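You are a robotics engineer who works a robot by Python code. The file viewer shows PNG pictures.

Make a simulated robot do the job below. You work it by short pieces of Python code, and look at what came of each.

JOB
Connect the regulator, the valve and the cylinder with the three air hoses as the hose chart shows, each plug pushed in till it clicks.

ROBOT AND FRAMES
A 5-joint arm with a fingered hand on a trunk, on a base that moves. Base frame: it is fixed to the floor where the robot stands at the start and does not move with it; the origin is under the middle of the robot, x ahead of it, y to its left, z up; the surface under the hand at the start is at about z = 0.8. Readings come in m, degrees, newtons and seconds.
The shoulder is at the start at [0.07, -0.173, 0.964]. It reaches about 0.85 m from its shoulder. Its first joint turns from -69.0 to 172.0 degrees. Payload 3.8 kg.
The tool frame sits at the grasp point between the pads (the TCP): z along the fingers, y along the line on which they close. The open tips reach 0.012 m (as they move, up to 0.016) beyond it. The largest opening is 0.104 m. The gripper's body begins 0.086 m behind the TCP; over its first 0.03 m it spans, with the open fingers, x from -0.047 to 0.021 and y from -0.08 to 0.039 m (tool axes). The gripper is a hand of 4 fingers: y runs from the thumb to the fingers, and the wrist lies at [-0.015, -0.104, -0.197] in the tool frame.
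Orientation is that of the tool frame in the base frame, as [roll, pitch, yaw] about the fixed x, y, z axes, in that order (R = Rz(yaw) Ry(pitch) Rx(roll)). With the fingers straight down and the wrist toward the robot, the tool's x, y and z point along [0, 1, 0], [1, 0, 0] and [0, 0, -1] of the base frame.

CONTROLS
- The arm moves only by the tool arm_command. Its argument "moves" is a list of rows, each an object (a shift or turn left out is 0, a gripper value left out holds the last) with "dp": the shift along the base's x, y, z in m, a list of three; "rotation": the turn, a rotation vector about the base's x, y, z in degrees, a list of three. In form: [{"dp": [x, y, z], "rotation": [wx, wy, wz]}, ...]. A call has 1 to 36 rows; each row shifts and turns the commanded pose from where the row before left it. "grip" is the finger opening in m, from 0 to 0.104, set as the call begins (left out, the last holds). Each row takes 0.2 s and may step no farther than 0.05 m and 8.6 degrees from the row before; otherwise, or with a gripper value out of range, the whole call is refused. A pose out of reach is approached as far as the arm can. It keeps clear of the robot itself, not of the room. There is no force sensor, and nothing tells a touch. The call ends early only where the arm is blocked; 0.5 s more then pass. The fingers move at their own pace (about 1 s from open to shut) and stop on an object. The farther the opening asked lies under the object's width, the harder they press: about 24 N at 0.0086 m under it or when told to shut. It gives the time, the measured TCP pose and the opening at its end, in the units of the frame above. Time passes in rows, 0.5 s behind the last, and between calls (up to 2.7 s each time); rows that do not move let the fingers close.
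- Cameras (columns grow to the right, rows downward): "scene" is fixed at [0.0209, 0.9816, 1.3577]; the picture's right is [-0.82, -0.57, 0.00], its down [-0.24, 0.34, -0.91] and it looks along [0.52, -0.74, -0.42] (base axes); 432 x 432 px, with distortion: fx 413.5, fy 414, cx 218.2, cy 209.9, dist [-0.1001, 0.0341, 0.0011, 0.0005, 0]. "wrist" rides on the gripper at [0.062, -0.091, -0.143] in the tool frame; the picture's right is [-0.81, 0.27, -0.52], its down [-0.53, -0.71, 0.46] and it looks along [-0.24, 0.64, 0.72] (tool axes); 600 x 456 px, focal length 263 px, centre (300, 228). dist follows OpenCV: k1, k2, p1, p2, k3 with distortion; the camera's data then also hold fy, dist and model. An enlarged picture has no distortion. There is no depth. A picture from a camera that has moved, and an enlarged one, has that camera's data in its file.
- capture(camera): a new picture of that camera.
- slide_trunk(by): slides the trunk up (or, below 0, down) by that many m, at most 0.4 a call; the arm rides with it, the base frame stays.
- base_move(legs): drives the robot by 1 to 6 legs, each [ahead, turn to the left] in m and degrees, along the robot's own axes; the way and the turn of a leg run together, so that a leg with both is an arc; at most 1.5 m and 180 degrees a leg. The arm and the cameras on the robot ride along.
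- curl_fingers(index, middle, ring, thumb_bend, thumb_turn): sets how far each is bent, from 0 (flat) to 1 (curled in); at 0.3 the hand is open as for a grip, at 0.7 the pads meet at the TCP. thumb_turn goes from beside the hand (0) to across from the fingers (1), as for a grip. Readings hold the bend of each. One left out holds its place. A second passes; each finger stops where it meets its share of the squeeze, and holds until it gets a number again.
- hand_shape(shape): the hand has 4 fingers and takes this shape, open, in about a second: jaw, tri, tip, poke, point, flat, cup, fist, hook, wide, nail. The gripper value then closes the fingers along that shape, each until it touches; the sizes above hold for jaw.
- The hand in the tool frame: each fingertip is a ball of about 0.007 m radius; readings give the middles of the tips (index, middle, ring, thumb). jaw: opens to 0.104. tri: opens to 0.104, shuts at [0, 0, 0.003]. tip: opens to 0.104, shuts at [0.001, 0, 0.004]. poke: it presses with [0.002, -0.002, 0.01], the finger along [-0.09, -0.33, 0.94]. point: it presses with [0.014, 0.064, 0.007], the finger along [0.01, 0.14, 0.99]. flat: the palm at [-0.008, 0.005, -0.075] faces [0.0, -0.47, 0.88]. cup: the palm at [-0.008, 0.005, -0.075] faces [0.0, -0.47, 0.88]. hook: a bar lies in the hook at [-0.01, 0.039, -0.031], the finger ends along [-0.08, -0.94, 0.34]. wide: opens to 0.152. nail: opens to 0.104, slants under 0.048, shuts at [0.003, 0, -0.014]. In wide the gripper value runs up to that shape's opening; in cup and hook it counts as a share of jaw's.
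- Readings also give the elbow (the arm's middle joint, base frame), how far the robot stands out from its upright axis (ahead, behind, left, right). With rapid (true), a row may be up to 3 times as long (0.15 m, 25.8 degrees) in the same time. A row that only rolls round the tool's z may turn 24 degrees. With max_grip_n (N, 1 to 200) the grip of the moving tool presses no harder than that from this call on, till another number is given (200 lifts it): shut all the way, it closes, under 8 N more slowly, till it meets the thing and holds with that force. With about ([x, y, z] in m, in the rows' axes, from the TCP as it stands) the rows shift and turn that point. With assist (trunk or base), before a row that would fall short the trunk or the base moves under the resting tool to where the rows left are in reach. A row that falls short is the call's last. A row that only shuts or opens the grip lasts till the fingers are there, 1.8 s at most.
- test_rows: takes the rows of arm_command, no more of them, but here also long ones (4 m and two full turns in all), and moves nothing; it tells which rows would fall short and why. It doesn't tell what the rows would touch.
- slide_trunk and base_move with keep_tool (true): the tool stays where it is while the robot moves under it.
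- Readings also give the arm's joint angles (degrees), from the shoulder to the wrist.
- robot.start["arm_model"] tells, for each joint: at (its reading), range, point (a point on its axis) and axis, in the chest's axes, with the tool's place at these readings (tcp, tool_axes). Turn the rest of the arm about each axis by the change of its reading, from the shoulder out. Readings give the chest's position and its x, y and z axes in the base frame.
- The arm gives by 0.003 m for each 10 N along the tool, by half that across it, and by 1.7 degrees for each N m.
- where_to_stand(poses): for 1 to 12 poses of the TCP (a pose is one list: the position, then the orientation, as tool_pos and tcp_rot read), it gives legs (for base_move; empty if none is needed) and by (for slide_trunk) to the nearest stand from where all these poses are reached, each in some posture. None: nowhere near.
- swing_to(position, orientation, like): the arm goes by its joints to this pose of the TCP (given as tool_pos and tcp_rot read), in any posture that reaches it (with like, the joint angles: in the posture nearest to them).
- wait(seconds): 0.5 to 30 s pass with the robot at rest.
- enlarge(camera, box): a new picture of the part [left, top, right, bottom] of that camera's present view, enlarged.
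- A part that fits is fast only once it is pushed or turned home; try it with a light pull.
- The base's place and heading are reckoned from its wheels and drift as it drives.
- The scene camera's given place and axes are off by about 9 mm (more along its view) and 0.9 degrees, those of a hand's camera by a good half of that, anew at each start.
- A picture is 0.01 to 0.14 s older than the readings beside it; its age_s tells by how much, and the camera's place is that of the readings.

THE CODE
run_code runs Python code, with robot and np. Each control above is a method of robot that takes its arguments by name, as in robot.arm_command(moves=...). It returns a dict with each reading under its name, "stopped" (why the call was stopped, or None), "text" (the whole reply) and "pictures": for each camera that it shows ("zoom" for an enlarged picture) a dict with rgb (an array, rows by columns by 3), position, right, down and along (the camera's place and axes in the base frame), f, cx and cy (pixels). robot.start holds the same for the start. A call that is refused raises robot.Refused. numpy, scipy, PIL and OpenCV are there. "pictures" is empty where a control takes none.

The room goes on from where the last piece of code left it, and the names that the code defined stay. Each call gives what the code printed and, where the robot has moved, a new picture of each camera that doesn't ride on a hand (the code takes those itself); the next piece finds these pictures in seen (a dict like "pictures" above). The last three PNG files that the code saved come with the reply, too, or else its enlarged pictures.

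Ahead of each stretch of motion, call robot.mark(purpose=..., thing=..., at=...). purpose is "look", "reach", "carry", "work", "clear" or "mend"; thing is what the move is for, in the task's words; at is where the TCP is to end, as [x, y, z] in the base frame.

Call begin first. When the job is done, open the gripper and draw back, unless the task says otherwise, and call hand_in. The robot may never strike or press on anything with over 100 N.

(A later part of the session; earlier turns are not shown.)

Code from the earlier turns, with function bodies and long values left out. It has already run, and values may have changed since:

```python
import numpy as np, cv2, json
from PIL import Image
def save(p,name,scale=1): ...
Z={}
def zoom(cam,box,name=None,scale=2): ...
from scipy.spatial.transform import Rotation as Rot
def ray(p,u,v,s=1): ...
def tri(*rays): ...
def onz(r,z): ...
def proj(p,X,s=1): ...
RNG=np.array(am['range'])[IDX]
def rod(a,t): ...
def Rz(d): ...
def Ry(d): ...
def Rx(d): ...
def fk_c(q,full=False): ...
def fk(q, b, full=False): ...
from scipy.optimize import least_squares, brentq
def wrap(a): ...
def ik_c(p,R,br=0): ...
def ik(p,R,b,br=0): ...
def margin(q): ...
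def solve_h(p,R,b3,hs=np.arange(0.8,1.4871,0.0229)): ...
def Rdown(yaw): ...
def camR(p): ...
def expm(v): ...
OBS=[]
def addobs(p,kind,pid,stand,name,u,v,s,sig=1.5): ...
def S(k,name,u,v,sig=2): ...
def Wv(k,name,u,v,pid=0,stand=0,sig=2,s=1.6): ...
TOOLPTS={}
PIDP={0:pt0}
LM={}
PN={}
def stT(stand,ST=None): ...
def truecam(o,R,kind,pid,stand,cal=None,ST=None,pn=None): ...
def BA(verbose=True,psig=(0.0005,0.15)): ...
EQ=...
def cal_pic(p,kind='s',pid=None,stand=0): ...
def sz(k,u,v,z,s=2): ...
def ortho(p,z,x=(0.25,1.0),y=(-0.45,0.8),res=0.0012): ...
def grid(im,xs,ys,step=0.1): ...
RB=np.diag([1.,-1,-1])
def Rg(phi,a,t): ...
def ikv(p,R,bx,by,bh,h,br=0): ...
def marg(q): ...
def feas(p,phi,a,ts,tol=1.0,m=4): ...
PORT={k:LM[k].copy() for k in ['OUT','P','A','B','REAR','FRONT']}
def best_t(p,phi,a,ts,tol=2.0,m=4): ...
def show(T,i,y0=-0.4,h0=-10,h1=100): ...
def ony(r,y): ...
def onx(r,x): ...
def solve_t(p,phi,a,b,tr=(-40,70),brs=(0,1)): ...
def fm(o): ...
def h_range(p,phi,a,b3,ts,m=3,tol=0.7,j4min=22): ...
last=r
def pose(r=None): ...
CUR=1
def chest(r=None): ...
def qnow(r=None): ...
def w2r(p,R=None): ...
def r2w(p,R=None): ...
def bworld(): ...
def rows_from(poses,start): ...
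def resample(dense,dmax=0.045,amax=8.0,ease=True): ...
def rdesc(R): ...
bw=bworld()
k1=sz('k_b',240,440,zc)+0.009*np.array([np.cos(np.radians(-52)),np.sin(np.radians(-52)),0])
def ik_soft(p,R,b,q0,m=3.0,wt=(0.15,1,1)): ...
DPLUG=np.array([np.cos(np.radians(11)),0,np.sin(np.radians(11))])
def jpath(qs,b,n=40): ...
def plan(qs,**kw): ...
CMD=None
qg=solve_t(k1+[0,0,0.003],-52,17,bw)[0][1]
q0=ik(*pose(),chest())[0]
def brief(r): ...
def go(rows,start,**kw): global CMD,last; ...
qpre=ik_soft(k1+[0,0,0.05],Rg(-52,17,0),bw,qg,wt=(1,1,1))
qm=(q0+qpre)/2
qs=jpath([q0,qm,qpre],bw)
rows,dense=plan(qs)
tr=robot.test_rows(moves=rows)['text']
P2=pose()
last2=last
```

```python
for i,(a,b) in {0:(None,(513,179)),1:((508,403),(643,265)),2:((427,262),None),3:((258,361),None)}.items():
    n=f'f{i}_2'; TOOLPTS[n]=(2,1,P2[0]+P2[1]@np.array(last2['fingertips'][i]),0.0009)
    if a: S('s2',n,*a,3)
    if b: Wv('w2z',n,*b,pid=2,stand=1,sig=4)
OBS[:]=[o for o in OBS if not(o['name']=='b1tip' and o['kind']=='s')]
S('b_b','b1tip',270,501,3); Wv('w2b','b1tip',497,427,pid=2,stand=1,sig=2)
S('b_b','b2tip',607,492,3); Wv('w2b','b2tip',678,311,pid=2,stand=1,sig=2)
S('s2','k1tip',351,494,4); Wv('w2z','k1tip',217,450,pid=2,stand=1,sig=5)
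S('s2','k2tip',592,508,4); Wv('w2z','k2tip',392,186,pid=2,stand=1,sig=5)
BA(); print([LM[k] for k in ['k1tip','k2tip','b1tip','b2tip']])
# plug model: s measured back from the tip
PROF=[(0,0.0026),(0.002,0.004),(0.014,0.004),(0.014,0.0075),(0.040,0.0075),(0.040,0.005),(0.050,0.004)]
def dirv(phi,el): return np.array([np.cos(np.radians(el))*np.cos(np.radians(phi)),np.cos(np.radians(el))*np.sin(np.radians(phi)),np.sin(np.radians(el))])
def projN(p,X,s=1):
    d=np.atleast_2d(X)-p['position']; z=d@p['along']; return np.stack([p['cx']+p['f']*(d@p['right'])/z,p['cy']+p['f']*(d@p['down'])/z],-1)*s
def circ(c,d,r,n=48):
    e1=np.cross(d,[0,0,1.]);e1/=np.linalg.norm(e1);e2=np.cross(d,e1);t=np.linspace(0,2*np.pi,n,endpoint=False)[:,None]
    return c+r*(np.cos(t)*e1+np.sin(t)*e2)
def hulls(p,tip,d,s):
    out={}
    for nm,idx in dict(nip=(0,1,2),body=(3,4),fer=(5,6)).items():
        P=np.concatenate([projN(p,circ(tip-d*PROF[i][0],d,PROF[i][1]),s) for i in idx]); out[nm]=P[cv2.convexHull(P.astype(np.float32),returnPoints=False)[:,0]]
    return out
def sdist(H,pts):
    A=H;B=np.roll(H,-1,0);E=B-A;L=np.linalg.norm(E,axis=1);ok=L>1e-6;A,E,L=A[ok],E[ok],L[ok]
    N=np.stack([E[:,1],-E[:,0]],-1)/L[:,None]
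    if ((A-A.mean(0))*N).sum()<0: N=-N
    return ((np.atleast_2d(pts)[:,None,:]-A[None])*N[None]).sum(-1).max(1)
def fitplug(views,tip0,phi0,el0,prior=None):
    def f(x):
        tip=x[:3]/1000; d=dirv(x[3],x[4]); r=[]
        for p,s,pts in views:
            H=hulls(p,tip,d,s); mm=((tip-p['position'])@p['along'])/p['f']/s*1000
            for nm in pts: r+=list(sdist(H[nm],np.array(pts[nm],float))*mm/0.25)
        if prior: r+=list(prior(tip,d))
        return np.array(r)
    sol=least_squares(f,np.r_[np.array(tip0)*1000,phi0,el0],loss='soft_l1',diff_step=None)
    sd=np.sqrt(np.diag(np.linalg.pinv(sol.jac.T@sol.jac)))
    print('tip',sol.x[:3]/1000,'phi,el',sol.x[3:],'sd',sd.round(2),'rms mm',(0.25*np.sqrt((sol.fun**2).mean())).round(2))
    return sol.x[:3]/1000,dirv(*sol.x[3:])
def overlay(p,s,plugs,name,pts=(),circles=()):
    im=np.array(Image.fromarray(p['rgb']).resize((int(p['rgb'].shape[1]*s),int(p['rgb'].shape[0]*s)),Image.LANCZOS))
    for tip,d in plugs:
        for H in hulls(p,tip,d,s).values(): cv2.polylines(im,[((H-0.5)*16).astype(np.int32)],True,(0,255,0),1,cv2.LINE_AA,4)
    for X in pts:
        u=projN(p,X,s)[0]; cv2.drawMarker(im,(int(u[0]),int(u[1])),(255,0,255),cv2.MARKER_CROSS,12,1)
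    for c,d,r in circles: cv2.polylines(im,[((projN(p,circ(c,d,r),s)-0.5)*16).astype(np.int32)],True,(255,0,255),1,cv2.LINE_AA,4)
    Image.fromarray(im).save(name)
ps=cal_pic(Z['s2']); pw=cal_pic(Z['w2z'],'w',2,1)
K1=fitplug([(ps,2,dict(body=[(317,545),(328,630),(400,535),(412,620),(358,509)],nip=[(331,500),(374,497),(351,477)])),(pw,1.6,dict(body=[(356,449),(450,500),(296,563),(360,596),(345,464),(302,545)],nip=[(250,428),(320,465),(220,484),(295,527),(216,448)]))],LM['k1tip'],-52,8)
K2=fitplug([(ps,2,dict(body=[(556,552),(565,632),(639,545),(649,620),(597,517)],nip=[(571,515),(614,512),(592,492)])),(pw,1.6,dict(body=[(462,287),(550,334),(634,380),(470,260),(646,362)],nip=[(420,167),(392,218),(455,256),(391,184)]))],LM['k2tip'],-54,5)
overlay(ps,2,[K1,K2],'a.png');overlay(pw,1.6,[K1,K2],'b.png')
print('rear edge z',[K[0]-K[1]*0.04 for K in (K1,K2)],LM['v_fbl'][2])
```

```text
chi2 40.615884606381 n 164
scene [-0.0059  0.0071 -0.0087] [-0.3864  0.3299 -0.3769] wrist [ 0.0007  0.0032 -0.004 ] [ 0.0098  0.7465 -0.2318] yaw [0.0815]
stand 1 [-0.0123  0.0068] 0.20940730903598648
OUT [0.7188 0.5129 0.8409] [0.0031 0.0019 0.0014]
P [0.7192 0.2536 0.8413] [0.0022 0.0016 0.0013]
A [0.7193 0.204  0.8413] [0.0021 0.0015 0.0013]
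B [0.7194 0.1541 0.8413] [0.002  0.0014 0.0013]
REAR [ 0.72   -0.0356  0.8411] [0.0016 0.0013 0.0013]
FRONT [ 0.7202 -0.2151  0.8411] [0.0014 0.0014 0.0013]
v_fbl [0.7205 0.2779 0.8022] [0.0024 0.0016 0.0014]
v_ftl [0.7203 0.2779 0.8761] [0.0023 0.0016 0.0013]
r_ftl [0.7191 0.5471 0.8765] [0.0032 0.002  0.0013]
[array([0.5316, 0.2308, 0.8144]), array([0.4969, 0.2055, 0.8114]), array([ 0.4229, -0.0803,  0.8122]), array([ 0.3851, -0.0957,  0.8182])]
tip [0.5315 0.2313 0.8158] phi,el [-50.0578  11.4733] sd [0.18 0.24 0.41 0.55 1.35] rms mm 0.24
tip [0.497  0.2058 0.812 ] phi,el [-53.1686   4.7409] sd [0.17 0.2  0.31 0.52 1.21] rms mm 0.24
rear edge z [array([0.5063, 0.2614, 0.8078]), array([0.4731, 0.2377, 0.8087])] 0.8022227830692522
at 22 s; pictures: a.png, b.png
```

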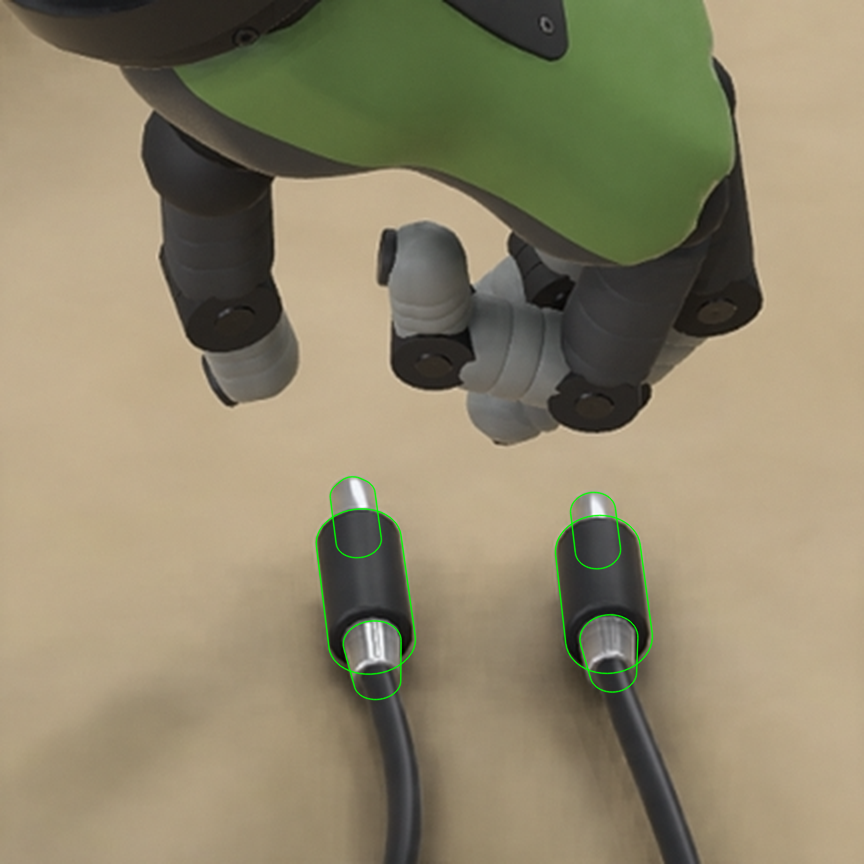

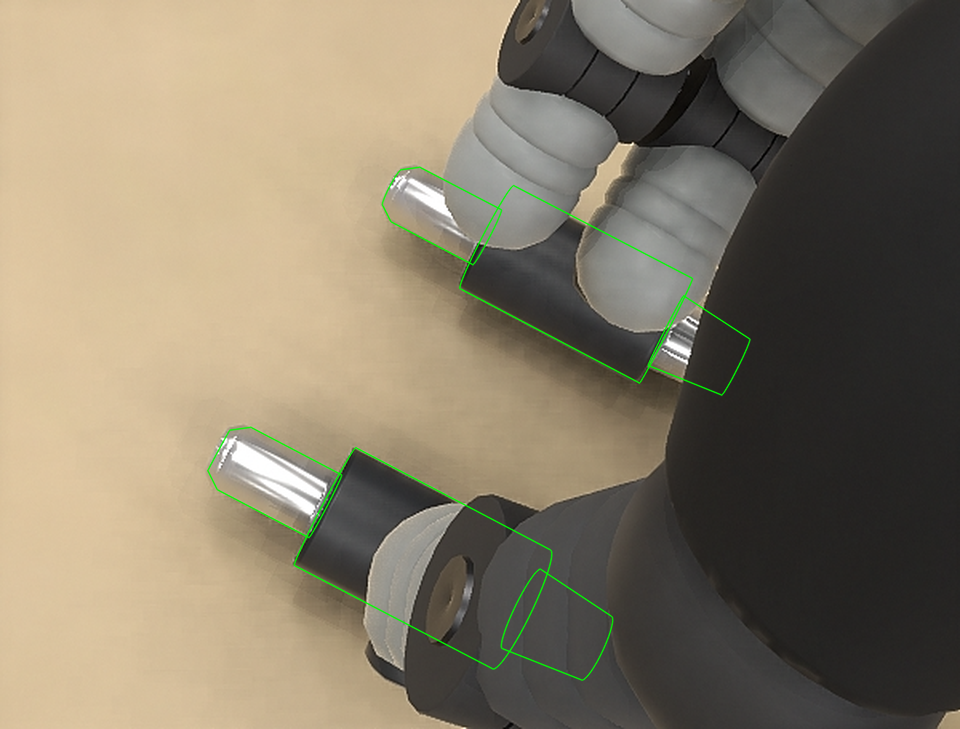

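```python
PROF=[(0,0.0025),(0.002,0.0039),(0.0138,0.0039),(0.0138,0.0073),(0.0396,0.0073),(0.0396,0.0048),(0.048,0.0038)]
ZT=0.8012
def truepose(pid=None):
    p,R=pose()
    if pid is not None and pid in PN: p=p+PN[pid][:3]; R=expm(PN[pid][3:])@R
    return r2w(p,R)
def grasp_target(K,a,b,sg=0.0322,clear=0.001,dphi=0,tr=(-40,70)):
    tip,d=K; phi=np.degrees(np.arctan2(d[1],d[0]))+dphi; c=tip-d*sg; t=0
    for _ in range(3):
        R=Rg(phi,a,t); p=c-R@np.array([0,0,0.0038])
        low=min((p+R@np.array(f))[2] for f in [(-0.0088,0.021,0.0038),(-0.0088,0.0145,0.0038),(0.0089,0.021,0.004),(0,-0.021,0.0038)])
        dz=max(0,ZT+0.007+clear-low); p=p+[0,0,dz]
        o=solve_t(p,phi,a,b,tr)
        if not o: return None
        t,q=min(o,key=lambda x:abs(x[0]))
    return p,Rg(phi,a,t),q,t,dz
bw=bworld(); print(bw,PN[2]*1000)
for a in (16,18,20):
    g=grasp_target(K1,a,bw); print(a,None if g is None else (g[0],g[2].round(1),round(g[3],1),g[4]))
```

```text
[ 0.0033  0.5456 26.2094  1.3632] [-0.0077  0.0022  0.2527 -0.5049  0.3388 -0.9453]
16 (array([0.5106, 0.2563, 0.8151]), array([   9. ,   28.3,   68.9, -109.6,  159. ]), -0.6, np.float64(0.0021151659593275918))
18 (array([0.5104, 0.2564, 0.8159]), array([   7.2,   28.4,   71.7, -108.8,  161.2]), 1.1, np.float64(0.002980799171089954))
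20 (array([0.5102, 0.2564, 0.8169]), array([   5.4,   28.5,   74.4, -107.9,  163.5]), 3.0, np.float64(0.0039594015836116325))
at 22 s; pictures: none, as the robot has not moved
```

```python
from scipy.spatial.transform import Slerp
def line(p0,Ra,p1,Rb,b,q0,n=12,fr=1.0,wt=(0.15,1,1),m=3.0):
    qs=[];q=q0; rv=Rot.from_matrix(Rb@Ra.T).as_rotvec()
    for f in np.linspace(0,1,n+1):
        q=ik_soft(p0+(p1-p0)*f,expm(rv*min(1,f/fr))@Ra,b,q,wt=wt,m=m); qs.append(q)
    return qs
def run(qs,b,pid=None,dmax=0.045,amax=8.0,ease=True,extra=(),test=False,**kw):
    """qs: joint path for true-world chest b; rows are taken relative to the present true pose"""
    dense=[truepose(pid)]+[fk(q,b) for q in qs[1:]]
    ps=resample(dense,dmax,amax,ease); Rs,_=stT(CUR)
    rows=rows_from([(Rs.T@p,Rs.T@R) for p,R in ps],(Rs.T@dense[0][0],Rs.T@dense[0][1]))+list(extra)
    tr=robot.test_rows(moves=rows)['text']; print(len(rows),'rows:',tr.split('\n')[0])
    if test or not tr.startswith('every'): return None
    return go(rows,pose(),**kw)
g=grasp_target(K1,19,bw,sg=0.033); print(g[0],g[3],g[4])
p0,Ra=truepose(2); q0=ik(p0,Ra,bw)[0]
qs=line(p0,Ra,g[0],g[1],bw,q0,wt=(1,1,1))
for q in qs[::2]: print(q.round(1),fk(q,bw)[0],np.round(rdesc(fk(q,bw)[1]),1))
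run(qs,bw,2,dmax=0.012,amax=3)
Z['s3']=zoom('scene',[196,222,256,282],'a.png')
Z['w3z']=zoom('wrist',[235,220,345,320],'b.png',1.6)
```

```text
[0.5098 0.257  0.8164] 2.0994489755220234 0.003634677327867597
[  -1.7   31.9   90.9 -111.9  164.7] [0.5082 0.2559 0.8628] [-47.2  25.    5.9]
[  -0.5   31.3   88.2 -111.5  164.3] [0.5084 0.2561 0.855 ] [-47.8  24.    5.3]
[   0.7   30.7   85.5 -111.1  163.9] [0.5087 0.2563 0.8473] [-48.4  23.    4.7]
[   2.    30.    82.6 -110.5  163.5] [0.509  0.2564 0.8396] [-48.9  22.    4. ]
[   3.3   29.5   79.7 -109.9  163.2] [0.5093 0.2566 0.8319] [-49.5  21.    3.4]
[   4.7   28.9   76.5 -109.2  162.8] [0.5095 0.2568 0.8241] [-50.2  20.    2.8]
[   6.2   28.4   73.3 -108.4  162.4] [0.5098 0.257  0.8164] [-50.8  19.    2.1]
5 rows: every row is in reach
stopped None | t 23.3 | world [0.5092 0.2586 0.8189] [-51.   18.6   2.1] | open 0.0291 | q [   6.7   28.3   73.  -108.8  162. ] | h 1.363
   tips [[0.0089, 0.0209, 0.0041], [-0.0083, 0.0194, 0.0031], [-0.0253, -0.0078, -0.055], [-0.0009, -0.0222, 0.0038]] [0.59, 0.6, 0.95, 0.59, 1.0]
   meas-cmd [-0.57    1.6424  2.7307] [ 0.249   0.2824 -0.2648]
at 23 s; pictures: scene, a.png, b.png
```

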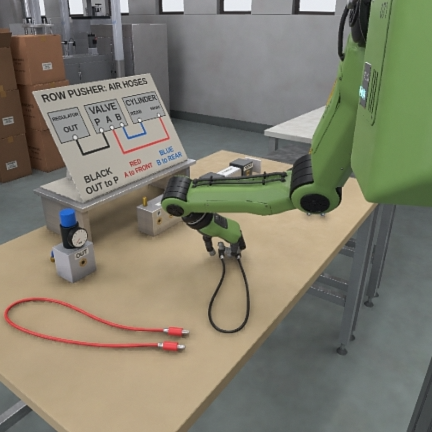

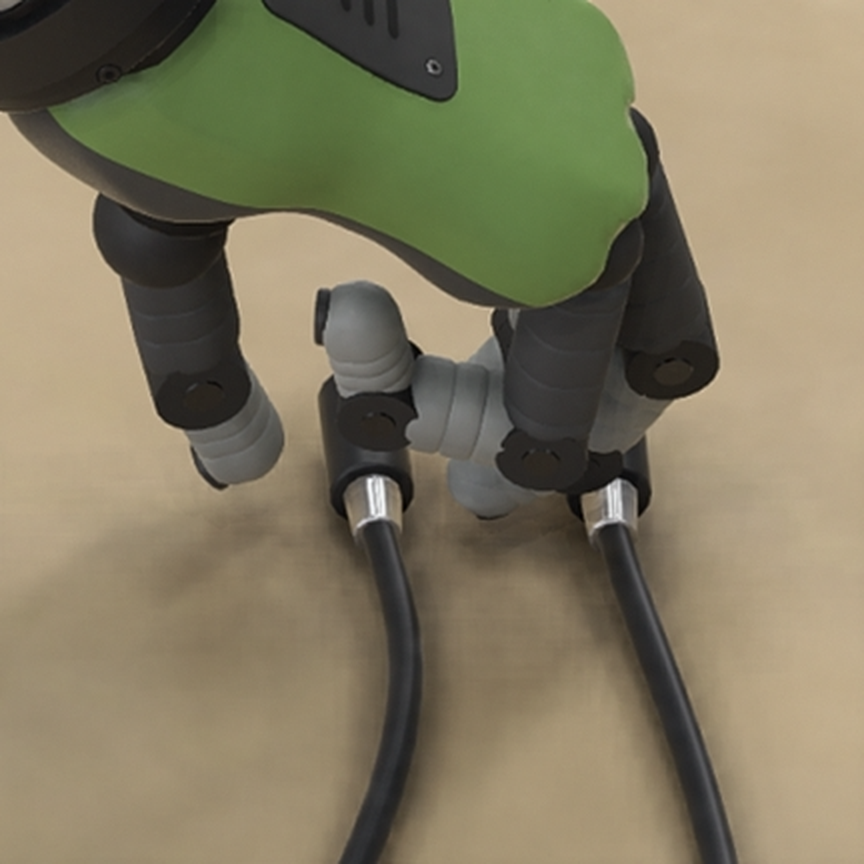

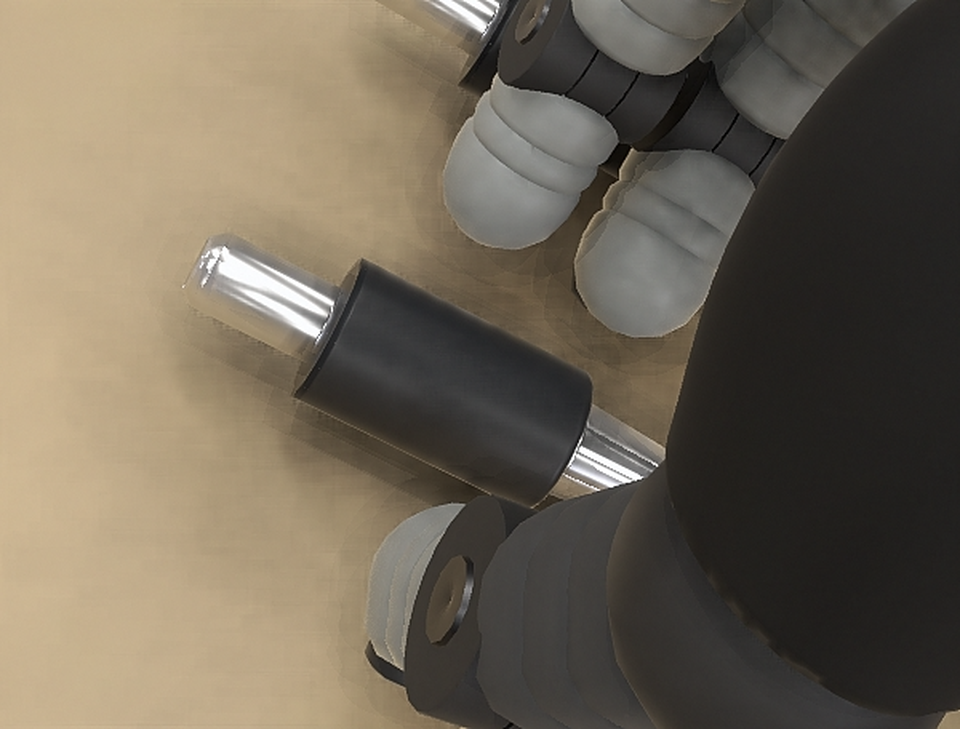

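```python
PIDP[3]=pose()[0]; P3=pose(); last3=last
ps=cal_pic(Z['s3']); pw=cal_pic(Z['w3z'],'w',None,1)
Kw=fitplug([(pw,1.6,dict(body=[(365,259),(480,314),(588,372),(298,398),(420,454),(530,504),(340,290),(300,380),(578,455)],nip=[(230,236),(335,288),(190,302),(300,358),(196,262)]))],K1[0],-50,10,prior=lambda tip,d:[(tip[2]-d[2]*0.0396-0.8085)/0.003,(d[2]-0.19)/0.03])
overlay(ps,2,[K1,K2],'a.png',pts=[r2w(P3[0]+P3[1]@np.array(f)) for f in last['fingertips']]);overlay(pw,1.6,[K1,K2],'b.png',pts=[r2w(P3[0]+P3[1]@np.array(f)) for f in last['fingertips']])
p,R=truepose()
for K in (K1,Kw): print('tip in tool',R.T@(K[0]-p),'dir',R.T@K[1],'at s=33',R.T@(K[0]-K[1]*0.033-p))
print([r2w(P3[0]+P3[1]@np.array(f)) for f in last['fingertips']])
```

```text
tip [0.5327 0.2313 0.817 ] phi,el [-49.2358  10.0609] sd [0.51 0.51 1.2  1.07 1.68] rms mm 0.2
tip in tool [0.0324 0.0005 0.0142] dir [ 0.9922 -0.0112  0.1245] at s=33 [-0.0004  0.0008  0.0101]
tip in tool [ 0.0335 -0.0005  0.0133] dir [ 0.9885 -0.0244  0.1494] at s=33 [0.0009 0.0003 0.0084]
[array([0.4994, 0.2378, 0.8171]), array([0.4901, 0.2516, 0.8126]), array([0.4875, 0.2945, 0.8632]), array([0.5267, 0.2726, 0.8158])]
at 23 s; pictures: a.png, b.png
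```

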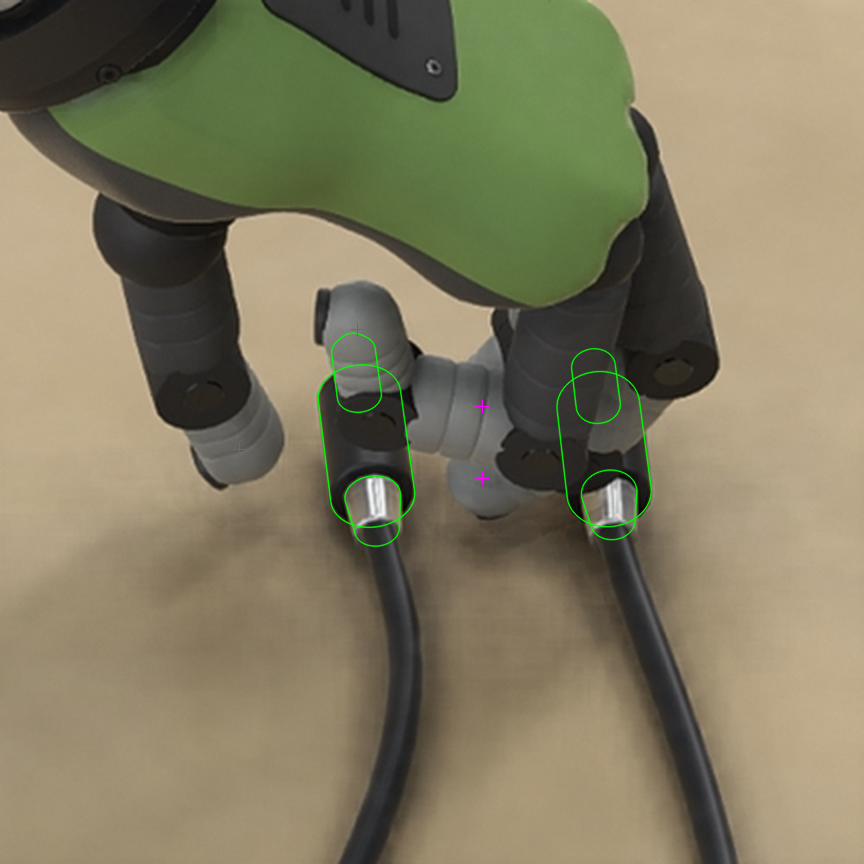

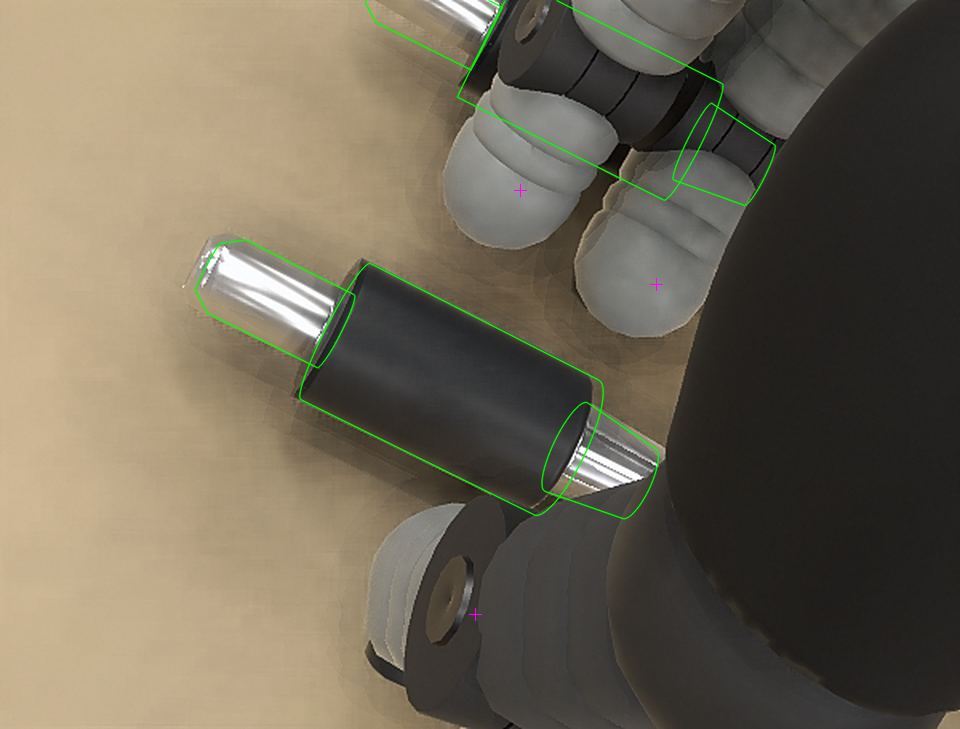

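```python
r=go([{'dp':[0,0,-0.0004]}],pose(),grip=0.019)
Z['s4']=zoom('scene',[196,222,256,282],'a.png')
Z['w4z']=zoom('wrist',[235,220,345,320],'b.png',1.6)
```

```text
stopped None | t 24.7 | world [0.5107 0.2578 0.8168] [-51.   18.7   2.1] | open 0.0174 | q [   6.6   28.3   72.8 -108.4  162.1] | h 1.3645
   tips [[0.0086, 0.0154, 0.0032], [-0.0091, 0.0129, 0.0027], [-0.0248, -0.0068, -0.0626], [-0.0001, -0.0142, 0.0024]] [0.65, 0.66, 1.0, 0.63, 1.0]
   meas-cmd [ 1.4 -0.8 -1.7] [-0.0779 -0.0627 -0.    ]
at 25 s; pictures: scene, a.png, b.png
```

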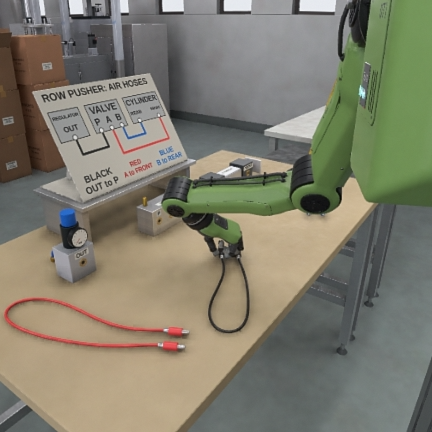

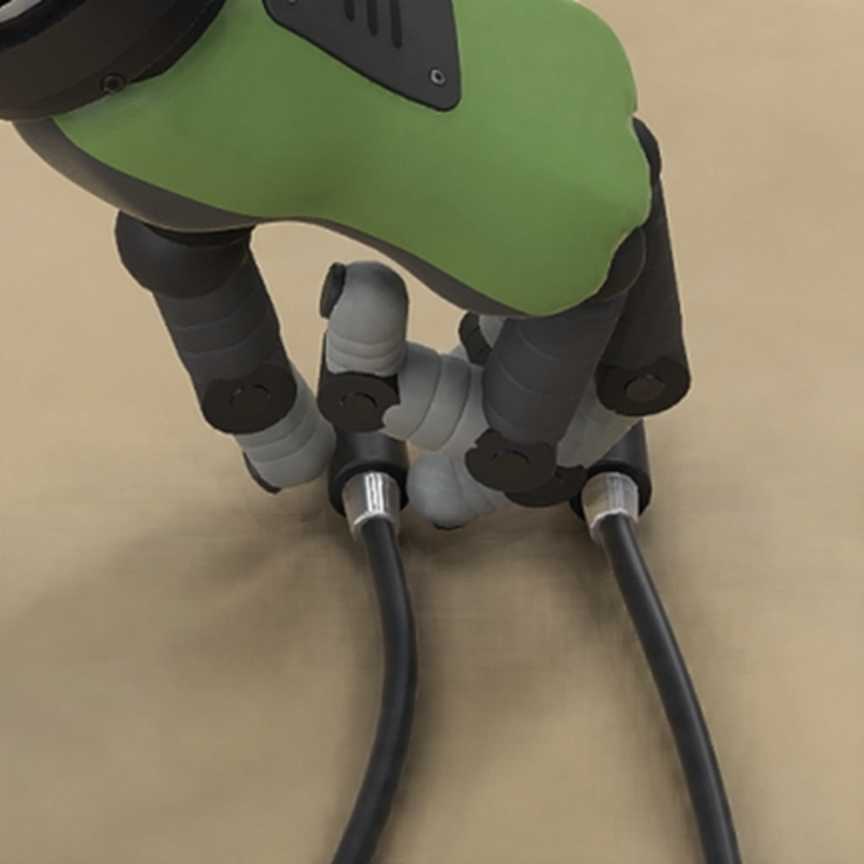

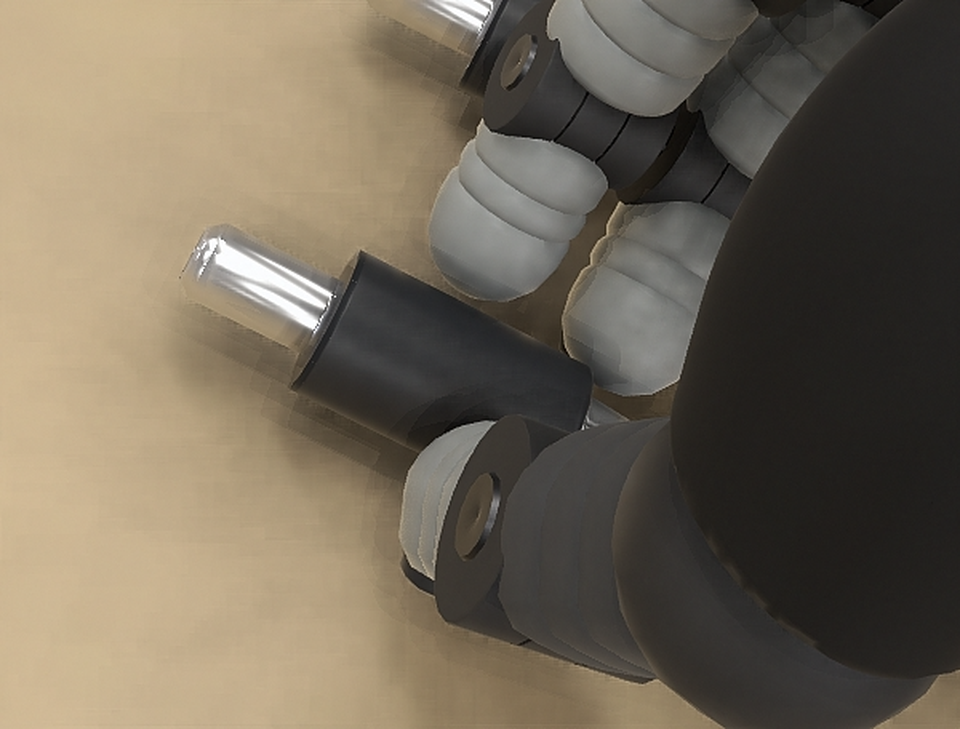

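```python
r=go([{'dp':[0,0,-0.002]},{}],pose())
r=go([{}],pose(),grip=0.0)
Z['s4']=zoom('scene',[196,222,256,282],'a.png')
Z['w4z']=zoom('wrist',[235,220,345,320],'b.png',1.6)
```

```text
stopped None | t 25.4 | world [0.5092 0.2578 0.8154] [-51.   18.7   2.1] | open 0.0197 | q [   6.7   28.3   72.4 -108.1  162.1] | h 1.3635
   tips [[0.0076, 0.0164, 0.0047], [-0.0089, 0.0164, 0.0035], [-0.0257, -0.0071, -0.0565], [0.0001, -0.0171, 0.003]] [0.63, 0.63, 0.95, 0.63, 1.0]
   meas-cmd [-1.5  0.   0.6] [0. 0. 0.]
stopped None | t 26.3 | world [0.5092 0.2581 0.8151] [-51.   18.6   2.1] | open 0.0109 | q [   6.7   28.2   72.4 -108.1  162.1] | h 1.3634
   tips [[0.009, 0.0112, 0.0038], [-0.0091, 0.0127, 0.0032], [-0.0257, -0.0071, -0.0565], [-0.0003, -0.0105, 0.0025]] [0.66, 0.67, 0.96, 0.66, 1.0]
   meas-cmd [ 0.   0.3 -0.3] [0.0779 0.0627 0.    ]
at 26 s; pictures: scene, a.png, b.png
```

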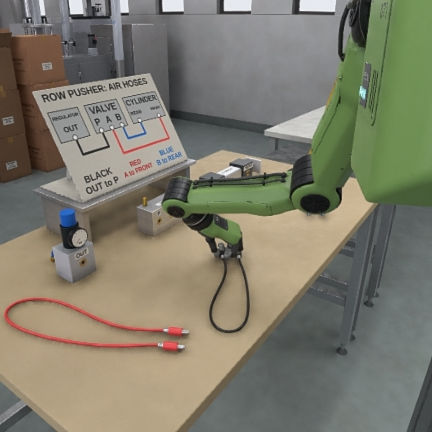

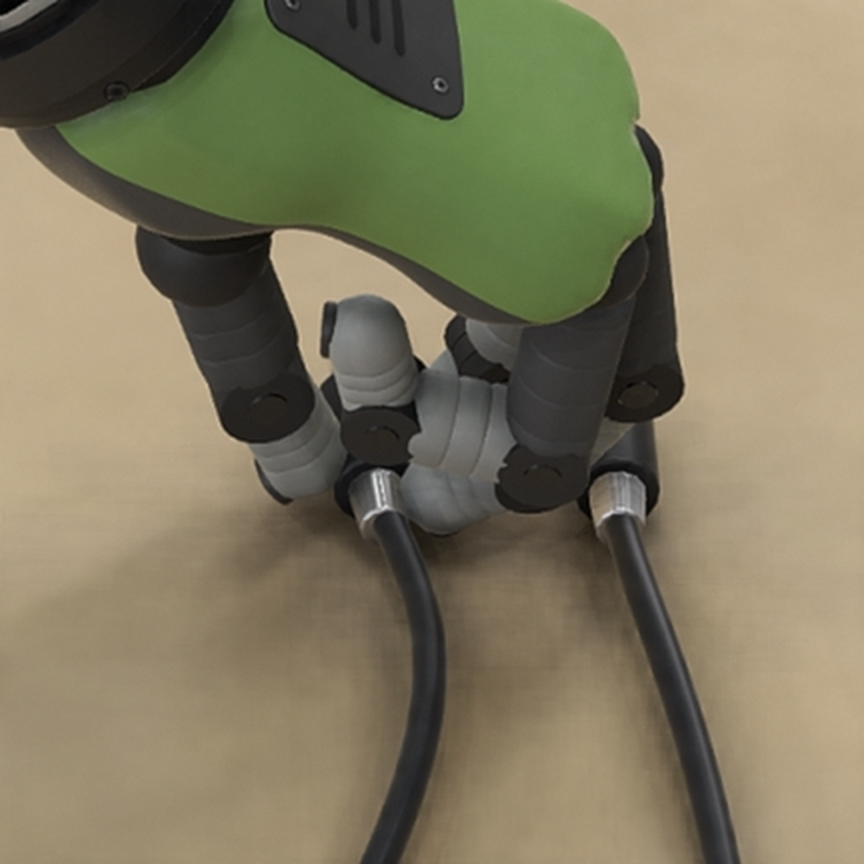

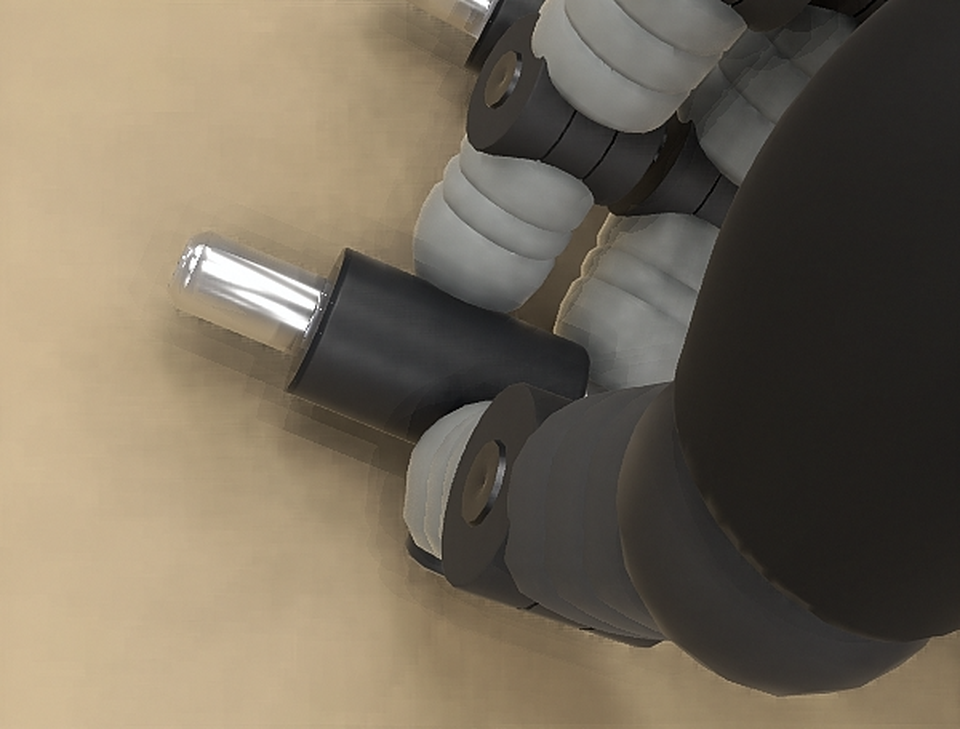

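```python
PORT={k:LM[k].copy() for k in PORT}
pw=cal_pic(Z['w4z'],'w',None,1); p,R=truepose()
Kh=fitplug([(pw,1.6,dict(body=[(348,249),(410,272),(582,346),(289,391),(350,416),(410,440),(320,290),(292,372),(589,370)],nip=[(210,232),(322,279),(180,305),(290,350),(178,264)]))],Kw[0],-45,10,prior=lambda tip,d:[(tip[2]-d[2]*0.0396-0.8090)/0.002,(d[2]-0.19)/0.03])
TIP=R.T@(Kh[0]-p); DPLUG=R.T@Kh[1]; print(TIP,DPLUG)
def plug_pose(tip,d,t):
    """tool pose that puts the held plug's tip at tip, along d, with roll t"""
    x=DPLUG/np.linalg.norm(DPLUG); y=np.array([0,1.,0]); y-=x*(x@y); y/=np.linalg.norm(y); F=np.array([x,y,np.cross(x,y)]).T
    phi=np.degrees(np.arctan2(d[1],d[0])); el=np.degrees(np.arcsin(d[2]))
    R=Rz(phi)@Ry(-el)@Rx(t)@RB@F.T
    return np.array(tip)-R@TIP,R
def solve_plug(tip,d,b,tr=(-20,60),near=20):
    out=[];prev=None
    f=lambda t: ik(*plug_pose(tip,d,t),b)
    for t in np.arange(tr[0],tr[1]+1,2.):
        q,e=f(t)
        if q is not None and prev is not None and prev[1]*e<=0:
            tt=brentq(lambda t:f(t)[1],prev[0],t); q2=f(tt)[0]
            if margin(q2)>0: out.append((tt,q2))
        prev=(t,e) if q is not None else None
    return min(out,key=lambda o:abs(o[0]-near)) if out else None
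XD=np.array([1.,0,0])
bw=bworld()
for s in (0.045,0.0,-0.016): print(s,solve_plug(PORT['OUT']-XD*s,XD,bw))
q0=ik(p,R,bw)[0]
qa=ik_soft(p+[0.008,0.012,0.035],R,bw,q0,wt=(1,1,1))
qe=solve_plug(PORT['OUT']-XD*0.045,XD,bw)[1]
qb=ik_soft(*plug_pose(PORT['OUT']+[-0.085,-0.07,0.02],dirv(-8,5),22),bw,qe)
qs=jpath([q0,qa,qb,qe],bw)
for q in qs[::12]: print(q.round(),fk(q,bw)[0],np.round(rdesc(fk(q,bw)[1])))
```

```text
tip [0.5336 0.23   0.8148] phi,el [-46.6747   8.8188] sd [0.47 0.68 1.4  1.34 2.16] rms mm 0.18
[ 0.0352 -0.0008  0.0122] [ 0.9828 -0.0678  0.1717]
0.045 (26.52636993838668, array([ 25.7728,  13.8453,  66.8455, -91.9238, 118.7978]))
0.0 (27.1903121046791, array([ 35.6635,  14.5098,  49.6966, -84.1559, 116.4326]))
-0.016 (27.697826776708357, array([ 40.1499,  14.748 ,  41.428 , -80.0822, 115.4298]))
[   7.   28.   72. -108.  162.] [0.5096 0.2574 0.8156] [-51.  19.   2.]
[   4.   29.   81. -111.  163.] [0.5147 0.2653 0.8422] [-50.  21.   4.]
[   4.   29.   84. -112.  162.] [0.5194 0.2738 0.8509] [-49.  21.   6.]
[   5.   28.   85. -110.  157.] [0.5305 0.2979 0.849 ] [-44.  19.   8.]
[   7.   26.   86. -107.  149.] [0.547  0.3373 0.8463] [-36.  15.  12.]
[   9.   23.   86. -103.  140.] [0.5664 0.3837 0.8482] [-27.  12.  16.]
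[  12.   20.   86. -100.  132.] [0.5863 0.4278 0.8568] [-19.  12.  21.]
[ 14.  18.  86. -98. 127.] [0.6051 0.4607 0.8684] [-14.  13.  24.]
[ 18.  17.  82. -96. 124.] [0.6194 0.4825 0.8675] [-11.  12.  25.]
[ 22.  15.  74. -94. 121.] [0.6298 0.4986 0.8573] [-9. 10. 26.]
at 26 s; pictures: none, as the robot has not moved
```

```python
robot.mark(purpose='carry',thing='black hose, first plug to regulator OUT',at=[float(x) for x in w2r(PORT['OUT']-XD*0.018)])
run(qs,bw,None,dmax=0.025,amax=6)
def zoom_at(cam,X,half,name=None,s=None,pid=None):
    full=robot.capture(camera=cam)['pictures'][cam]
    u=proj(cal_pic(full,'s' if cam=='scene' else 'w',pid,CUR),X); hw=half*(1 if cam=='scene' else 600/456)
    W,H=(432,432) if cam=='scene' else (600,456)
    u=np.array([np.clip(u[0],hw,W-hw),np.clip(u[1],half,H-half)])
    return zoom(cam,[int(round(u[0]-hw)),int(round(u[1]-half)),int(round(u[0]+hw)),int(round(u[1]+half))],name,s or (2 if cam=='scene' else 1.6))
Z['s5']=zoom_at('scene',PORT['OUT']-XD*0.04,32,'a.png')
Z['w5z']=zoom_at('wrist',PORT['OUT']-XD*0.04,62,'b.png')
```

```text
14 rows: every row is in reach
stopped None | t 29.7 | world [0.6385 0.5129 0.8461] [-7.5  7.6 26.8] | open 0.01 | q [ 25.4  13.7  67.4 -91.4 118.5] | h 1.3635
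   tips [[0.009, 0.0112, 0.0038], [-0.0091, 0.0124, 0.0038], [-0.0247, -0.0063, -0.0613], [-0.0002, -0.0104, 0.0019]] [0.66, 0.66, 0.99, 0.67, 1.0]
   meas-cmd [ 1.247   1.2865 -0.9703] [ 0.3507 -0.5167  0.4774]
at 30 s; pictures: scene, a.png, b.png
```

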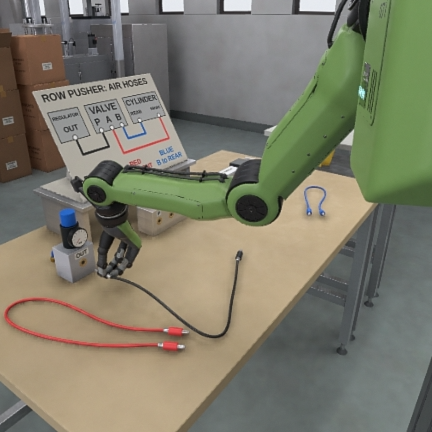

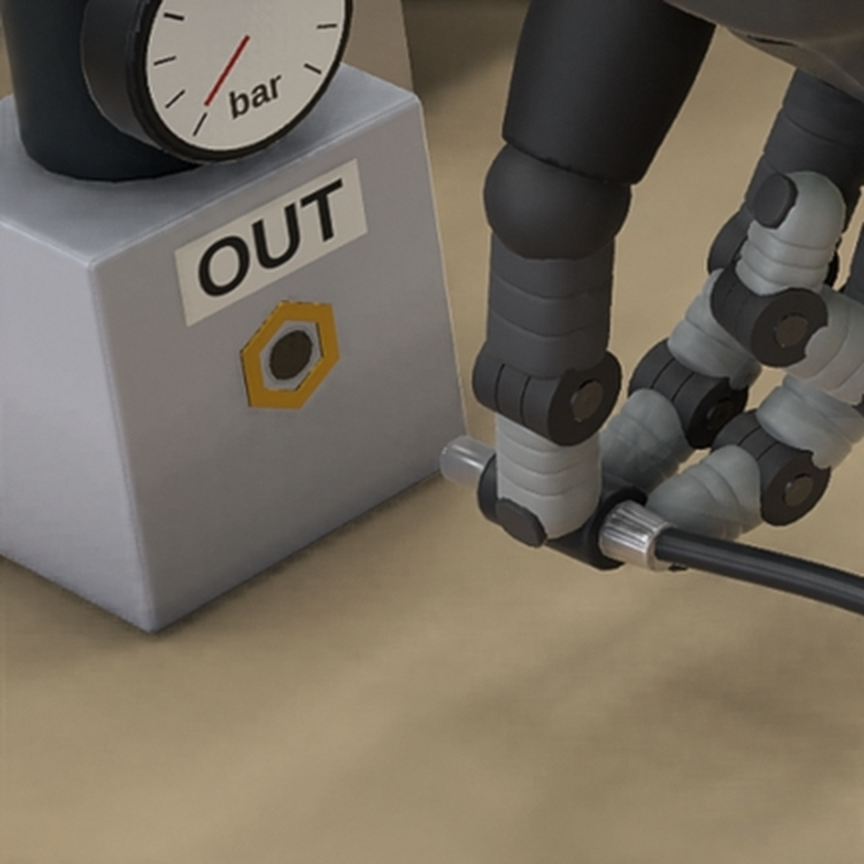

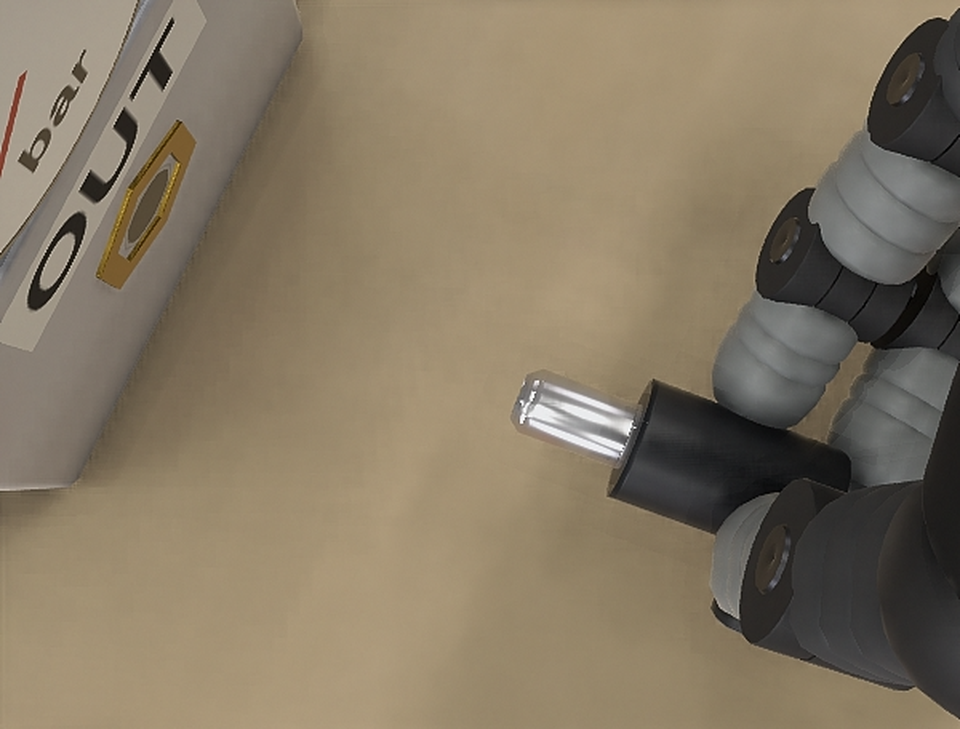

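```python
def newpid():
    k=max(PIDP)+1; PIDP[k]=pose()[0]; return k
PIDP.pop(3,None)
pid=newpid()
S('s5','OUT',291,354,1.5); Wv('w5z','OUT',148,206,pid=pid,stand=1,sig=2)
Wv('w5z','r_fbl',74,487,pid=pid,stand=1,sig=8); Wv('w5z','r_fbr',301,38,pid=pid,stand=1,sig=8)
for n,a,b in [('oL1',(187,326),(33,351)),('oL2',(367,231),(207,20))]:
    S('s5',n,*a,1.5); Wv('w5z',n,*b,pid=pid,stand=1,sig=2.5)
EQ+=[(0,['OUT','oL1','oL2'],0.0004),(2,['oL1','oL2'],0.0001)]
BA(); print(PN[pid][:3]*1000,np.degrees(PN[pid][3:]))
ps=cal_pic(Z['s5']); pw=cal_pic(Z['w5z'],'w',pid,1); p,R=truepose(pid)
Kh=fitplug([(pw,1.6,dict(body=[(656,380),(712,400),(846,452),(609,497),(660,514),(710,531),(632,420),(610,480),(851,470)],nip=[(545,371),(635,404),(522,433),(612,464),(517,398)])),
 (ps,2,dict(body=[(478,490),(560,551),(600,568),(630,487),(490,519)],nip=[(470,436),(490,445),(455,483),(475,490),(441,458)],fer=[(640,504),(662,522),(645,568),(620,560)]))],p+R@TIP,0,0)
print('tip-port mm',(Kh[0]-LM['OUT'])*1000,'in tool',R.T@(Kh[0]-p),R.T@Kh[1])
overlay(ps,2,[Kh],'a.png',circles=[(LM['OUT'],XD,0.0047)]);overlay(pw,1.6,[Kh],'b.png',circles=[(LM['OUT'],XD,0.0047)])
```

```text
chi2 44.5142692686926 n 179
scene [-0.006   0.0082 -0.0097] [-0.3418  0.3407 -0.3537] wrist [ 0.0003  0.0033 -0.0042] [ 0.0063  0.8331 -0.2425] yaw [0.082]
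stand 1 [-0.0131  0.0072] 0.3211211403339167
OUT [0.7191 0.5131 0.8406] [0.0027 0.0018 0.0011]
P [0.7197 0.2537 0.8409] [0.0019 0.0015 0.0011]
A [0.7198 0.2041 0.8409] [0.0018 0.0014 0.0011]
B [0.7198 0.1541 0.8409] [0.0017 0.0014 0.0011]
REAR [ 0.7203 -0.0357  0.8408] [0.0014 0.0012 0.0012]
FRONT [ 0.7206 -0.2154  0.8408] [0.0013 0.0013 0.0012]
v_fbl [0.721  0.2781 0.8018] [0.0021 0.0015 0.0013]
v_ftl [0.7207 0.278  0.8756] [0.002  0.0016 0.0012]
r_ftl [0.7194 0.5476 0.8761] [0.0028 0.0018 0.0012]
[0.0792 0.2956 0.    ] [-0.012   0.0104  0.0345]
tip [0.6726 0.5166 0.8398] phi,el [2.8726 0.982 ] sd [0.14 0.18 0.26 0.51 0.64] rms mm 0.19
tip-port mm [-46.5917   3.4565  -0.7343] in tool [ 0.033  -0.0006  0.0123] [ 0.9776 -0.1064  0.1813]
at 30 s; pictures: a.png, b.png
```

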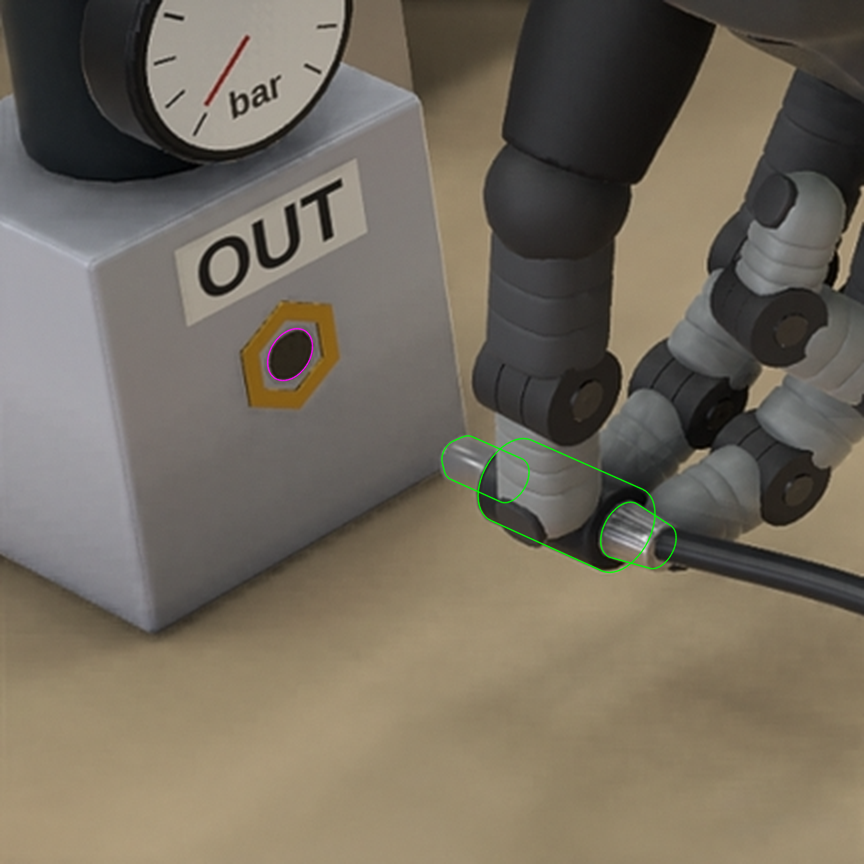

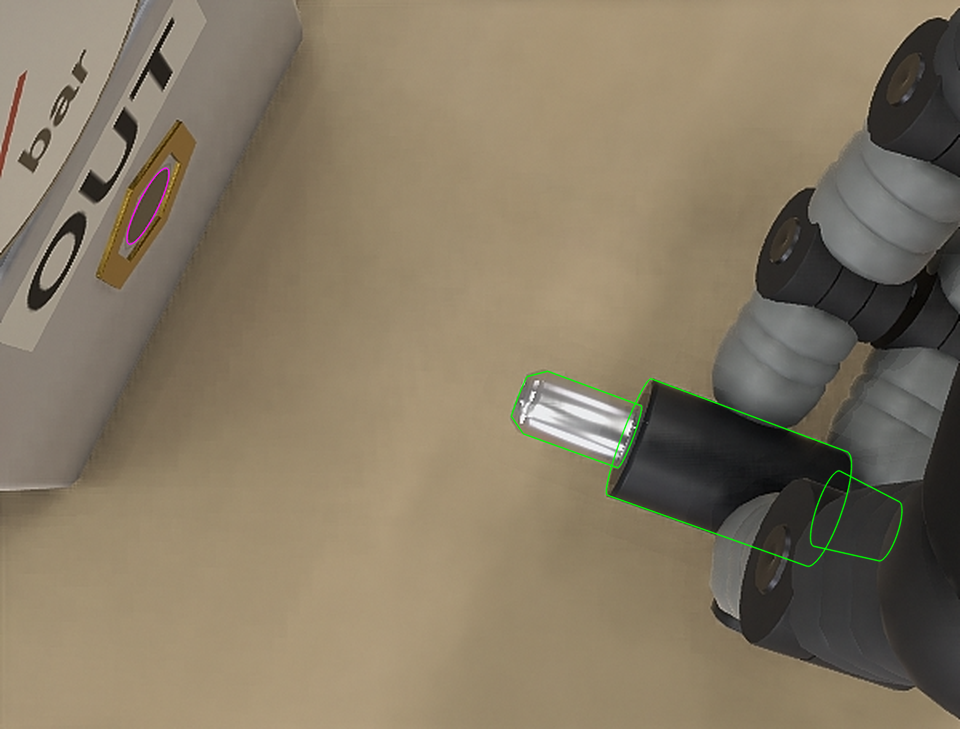

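```python
PORT={k:LM[k].copy() for k in PORT}
TIP=R.T@(Kh[0]-p); DPLUG=R.T@Kh[1]
def fitb(pid=None):
    """chest pose in the world; heading nudged so that the present pose is just feasible"""
    b=bworld(); p,R=truepose(pid); e=lambda h: ik(p,R,[b[0],b[1],h,b[3]])[1]
    print('out-of-plane error',round(e(b[2]),2)); return b
def tipmove(targets,pid=None,d=XD,n=6,**kw):
    b=fitb(pid); p,R=truepose(pid); cur=p+R@TIP; d0=R@DPLUG; qs=[ik(p,R,b)[0]]; t=rdesc(R)[2]
    for j,X in enumerate(targets):
        for f in np.linspace(0,1,n+1)[1:]:
            dd=d0+(d-d0)*(min(1,f*1.5) if j==0 else 1); o=solve_plug(cur+(X-cur)*f,dd/np.linalg.norm(dd),b,tr=(t-14,t+14),near=t); t=o[0]; qs.append(o[1])
        cur=X
    return run(qs,b,pid,**kw)
tipmove([PORT['OUT']-XD*0.005],pid,dmax=0.012,amax=3)
Z['s6']=zoom_at('scene',PORT['OUT']-XD*0.015,24,None)
Z['w6z']=zoom_at('wrist',PORT['OUT']-XD*0.015,62,None)
def check(ks,kw,port,pid=None):
    ps=cal_pic(Z[ks]); pw=cal_pic(Z[kw],'w',pid,CUR); p,R=truepose(pid); K=(p+R@TIP,R@DPLUG)
    print('by readings: tip-port mm',(K[0]-PORT[port])*1000,'dir',K[1])
    overlay(ps,2,[K],'a.png',circles=[(PORT[port],XD,0.0045)]);overlay(pw,1.6,[K],'b.png',circles=[(PORT[port],XD,0.0045)])
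check('s6','w6z','OUT')
```

```text
out-of-plane error 0.14
5 rows: every row is in reach
stopped None | t 31.2 | world [0.6791 0.5115 0.8481] [-10.7   6.4  27.1] | open 0.01 | q [ 35.7  14.4  50.  -85.6 119. ] | h 1.3635
   tips [[0.009, 0.0112, 0.0038], [-0.0091, 0.0124, 0.0038], [-0.0247, -0.0063, -0.0613], [-0.0002, -0.0104, 0.0019]] [0.66, 0.66, 0.99, 0.67, 1.0]
   meas-cmd [-0.5782 -1.164   0.5813] [ 0.024   0.1668 -0.407 ]
by readings: tip-port mm [-5.4407 -1.8638  0.5793] dir [ 1.     -0.0077 -0.0027]
at 31 s; pictures: scene, a.png, b.png
```

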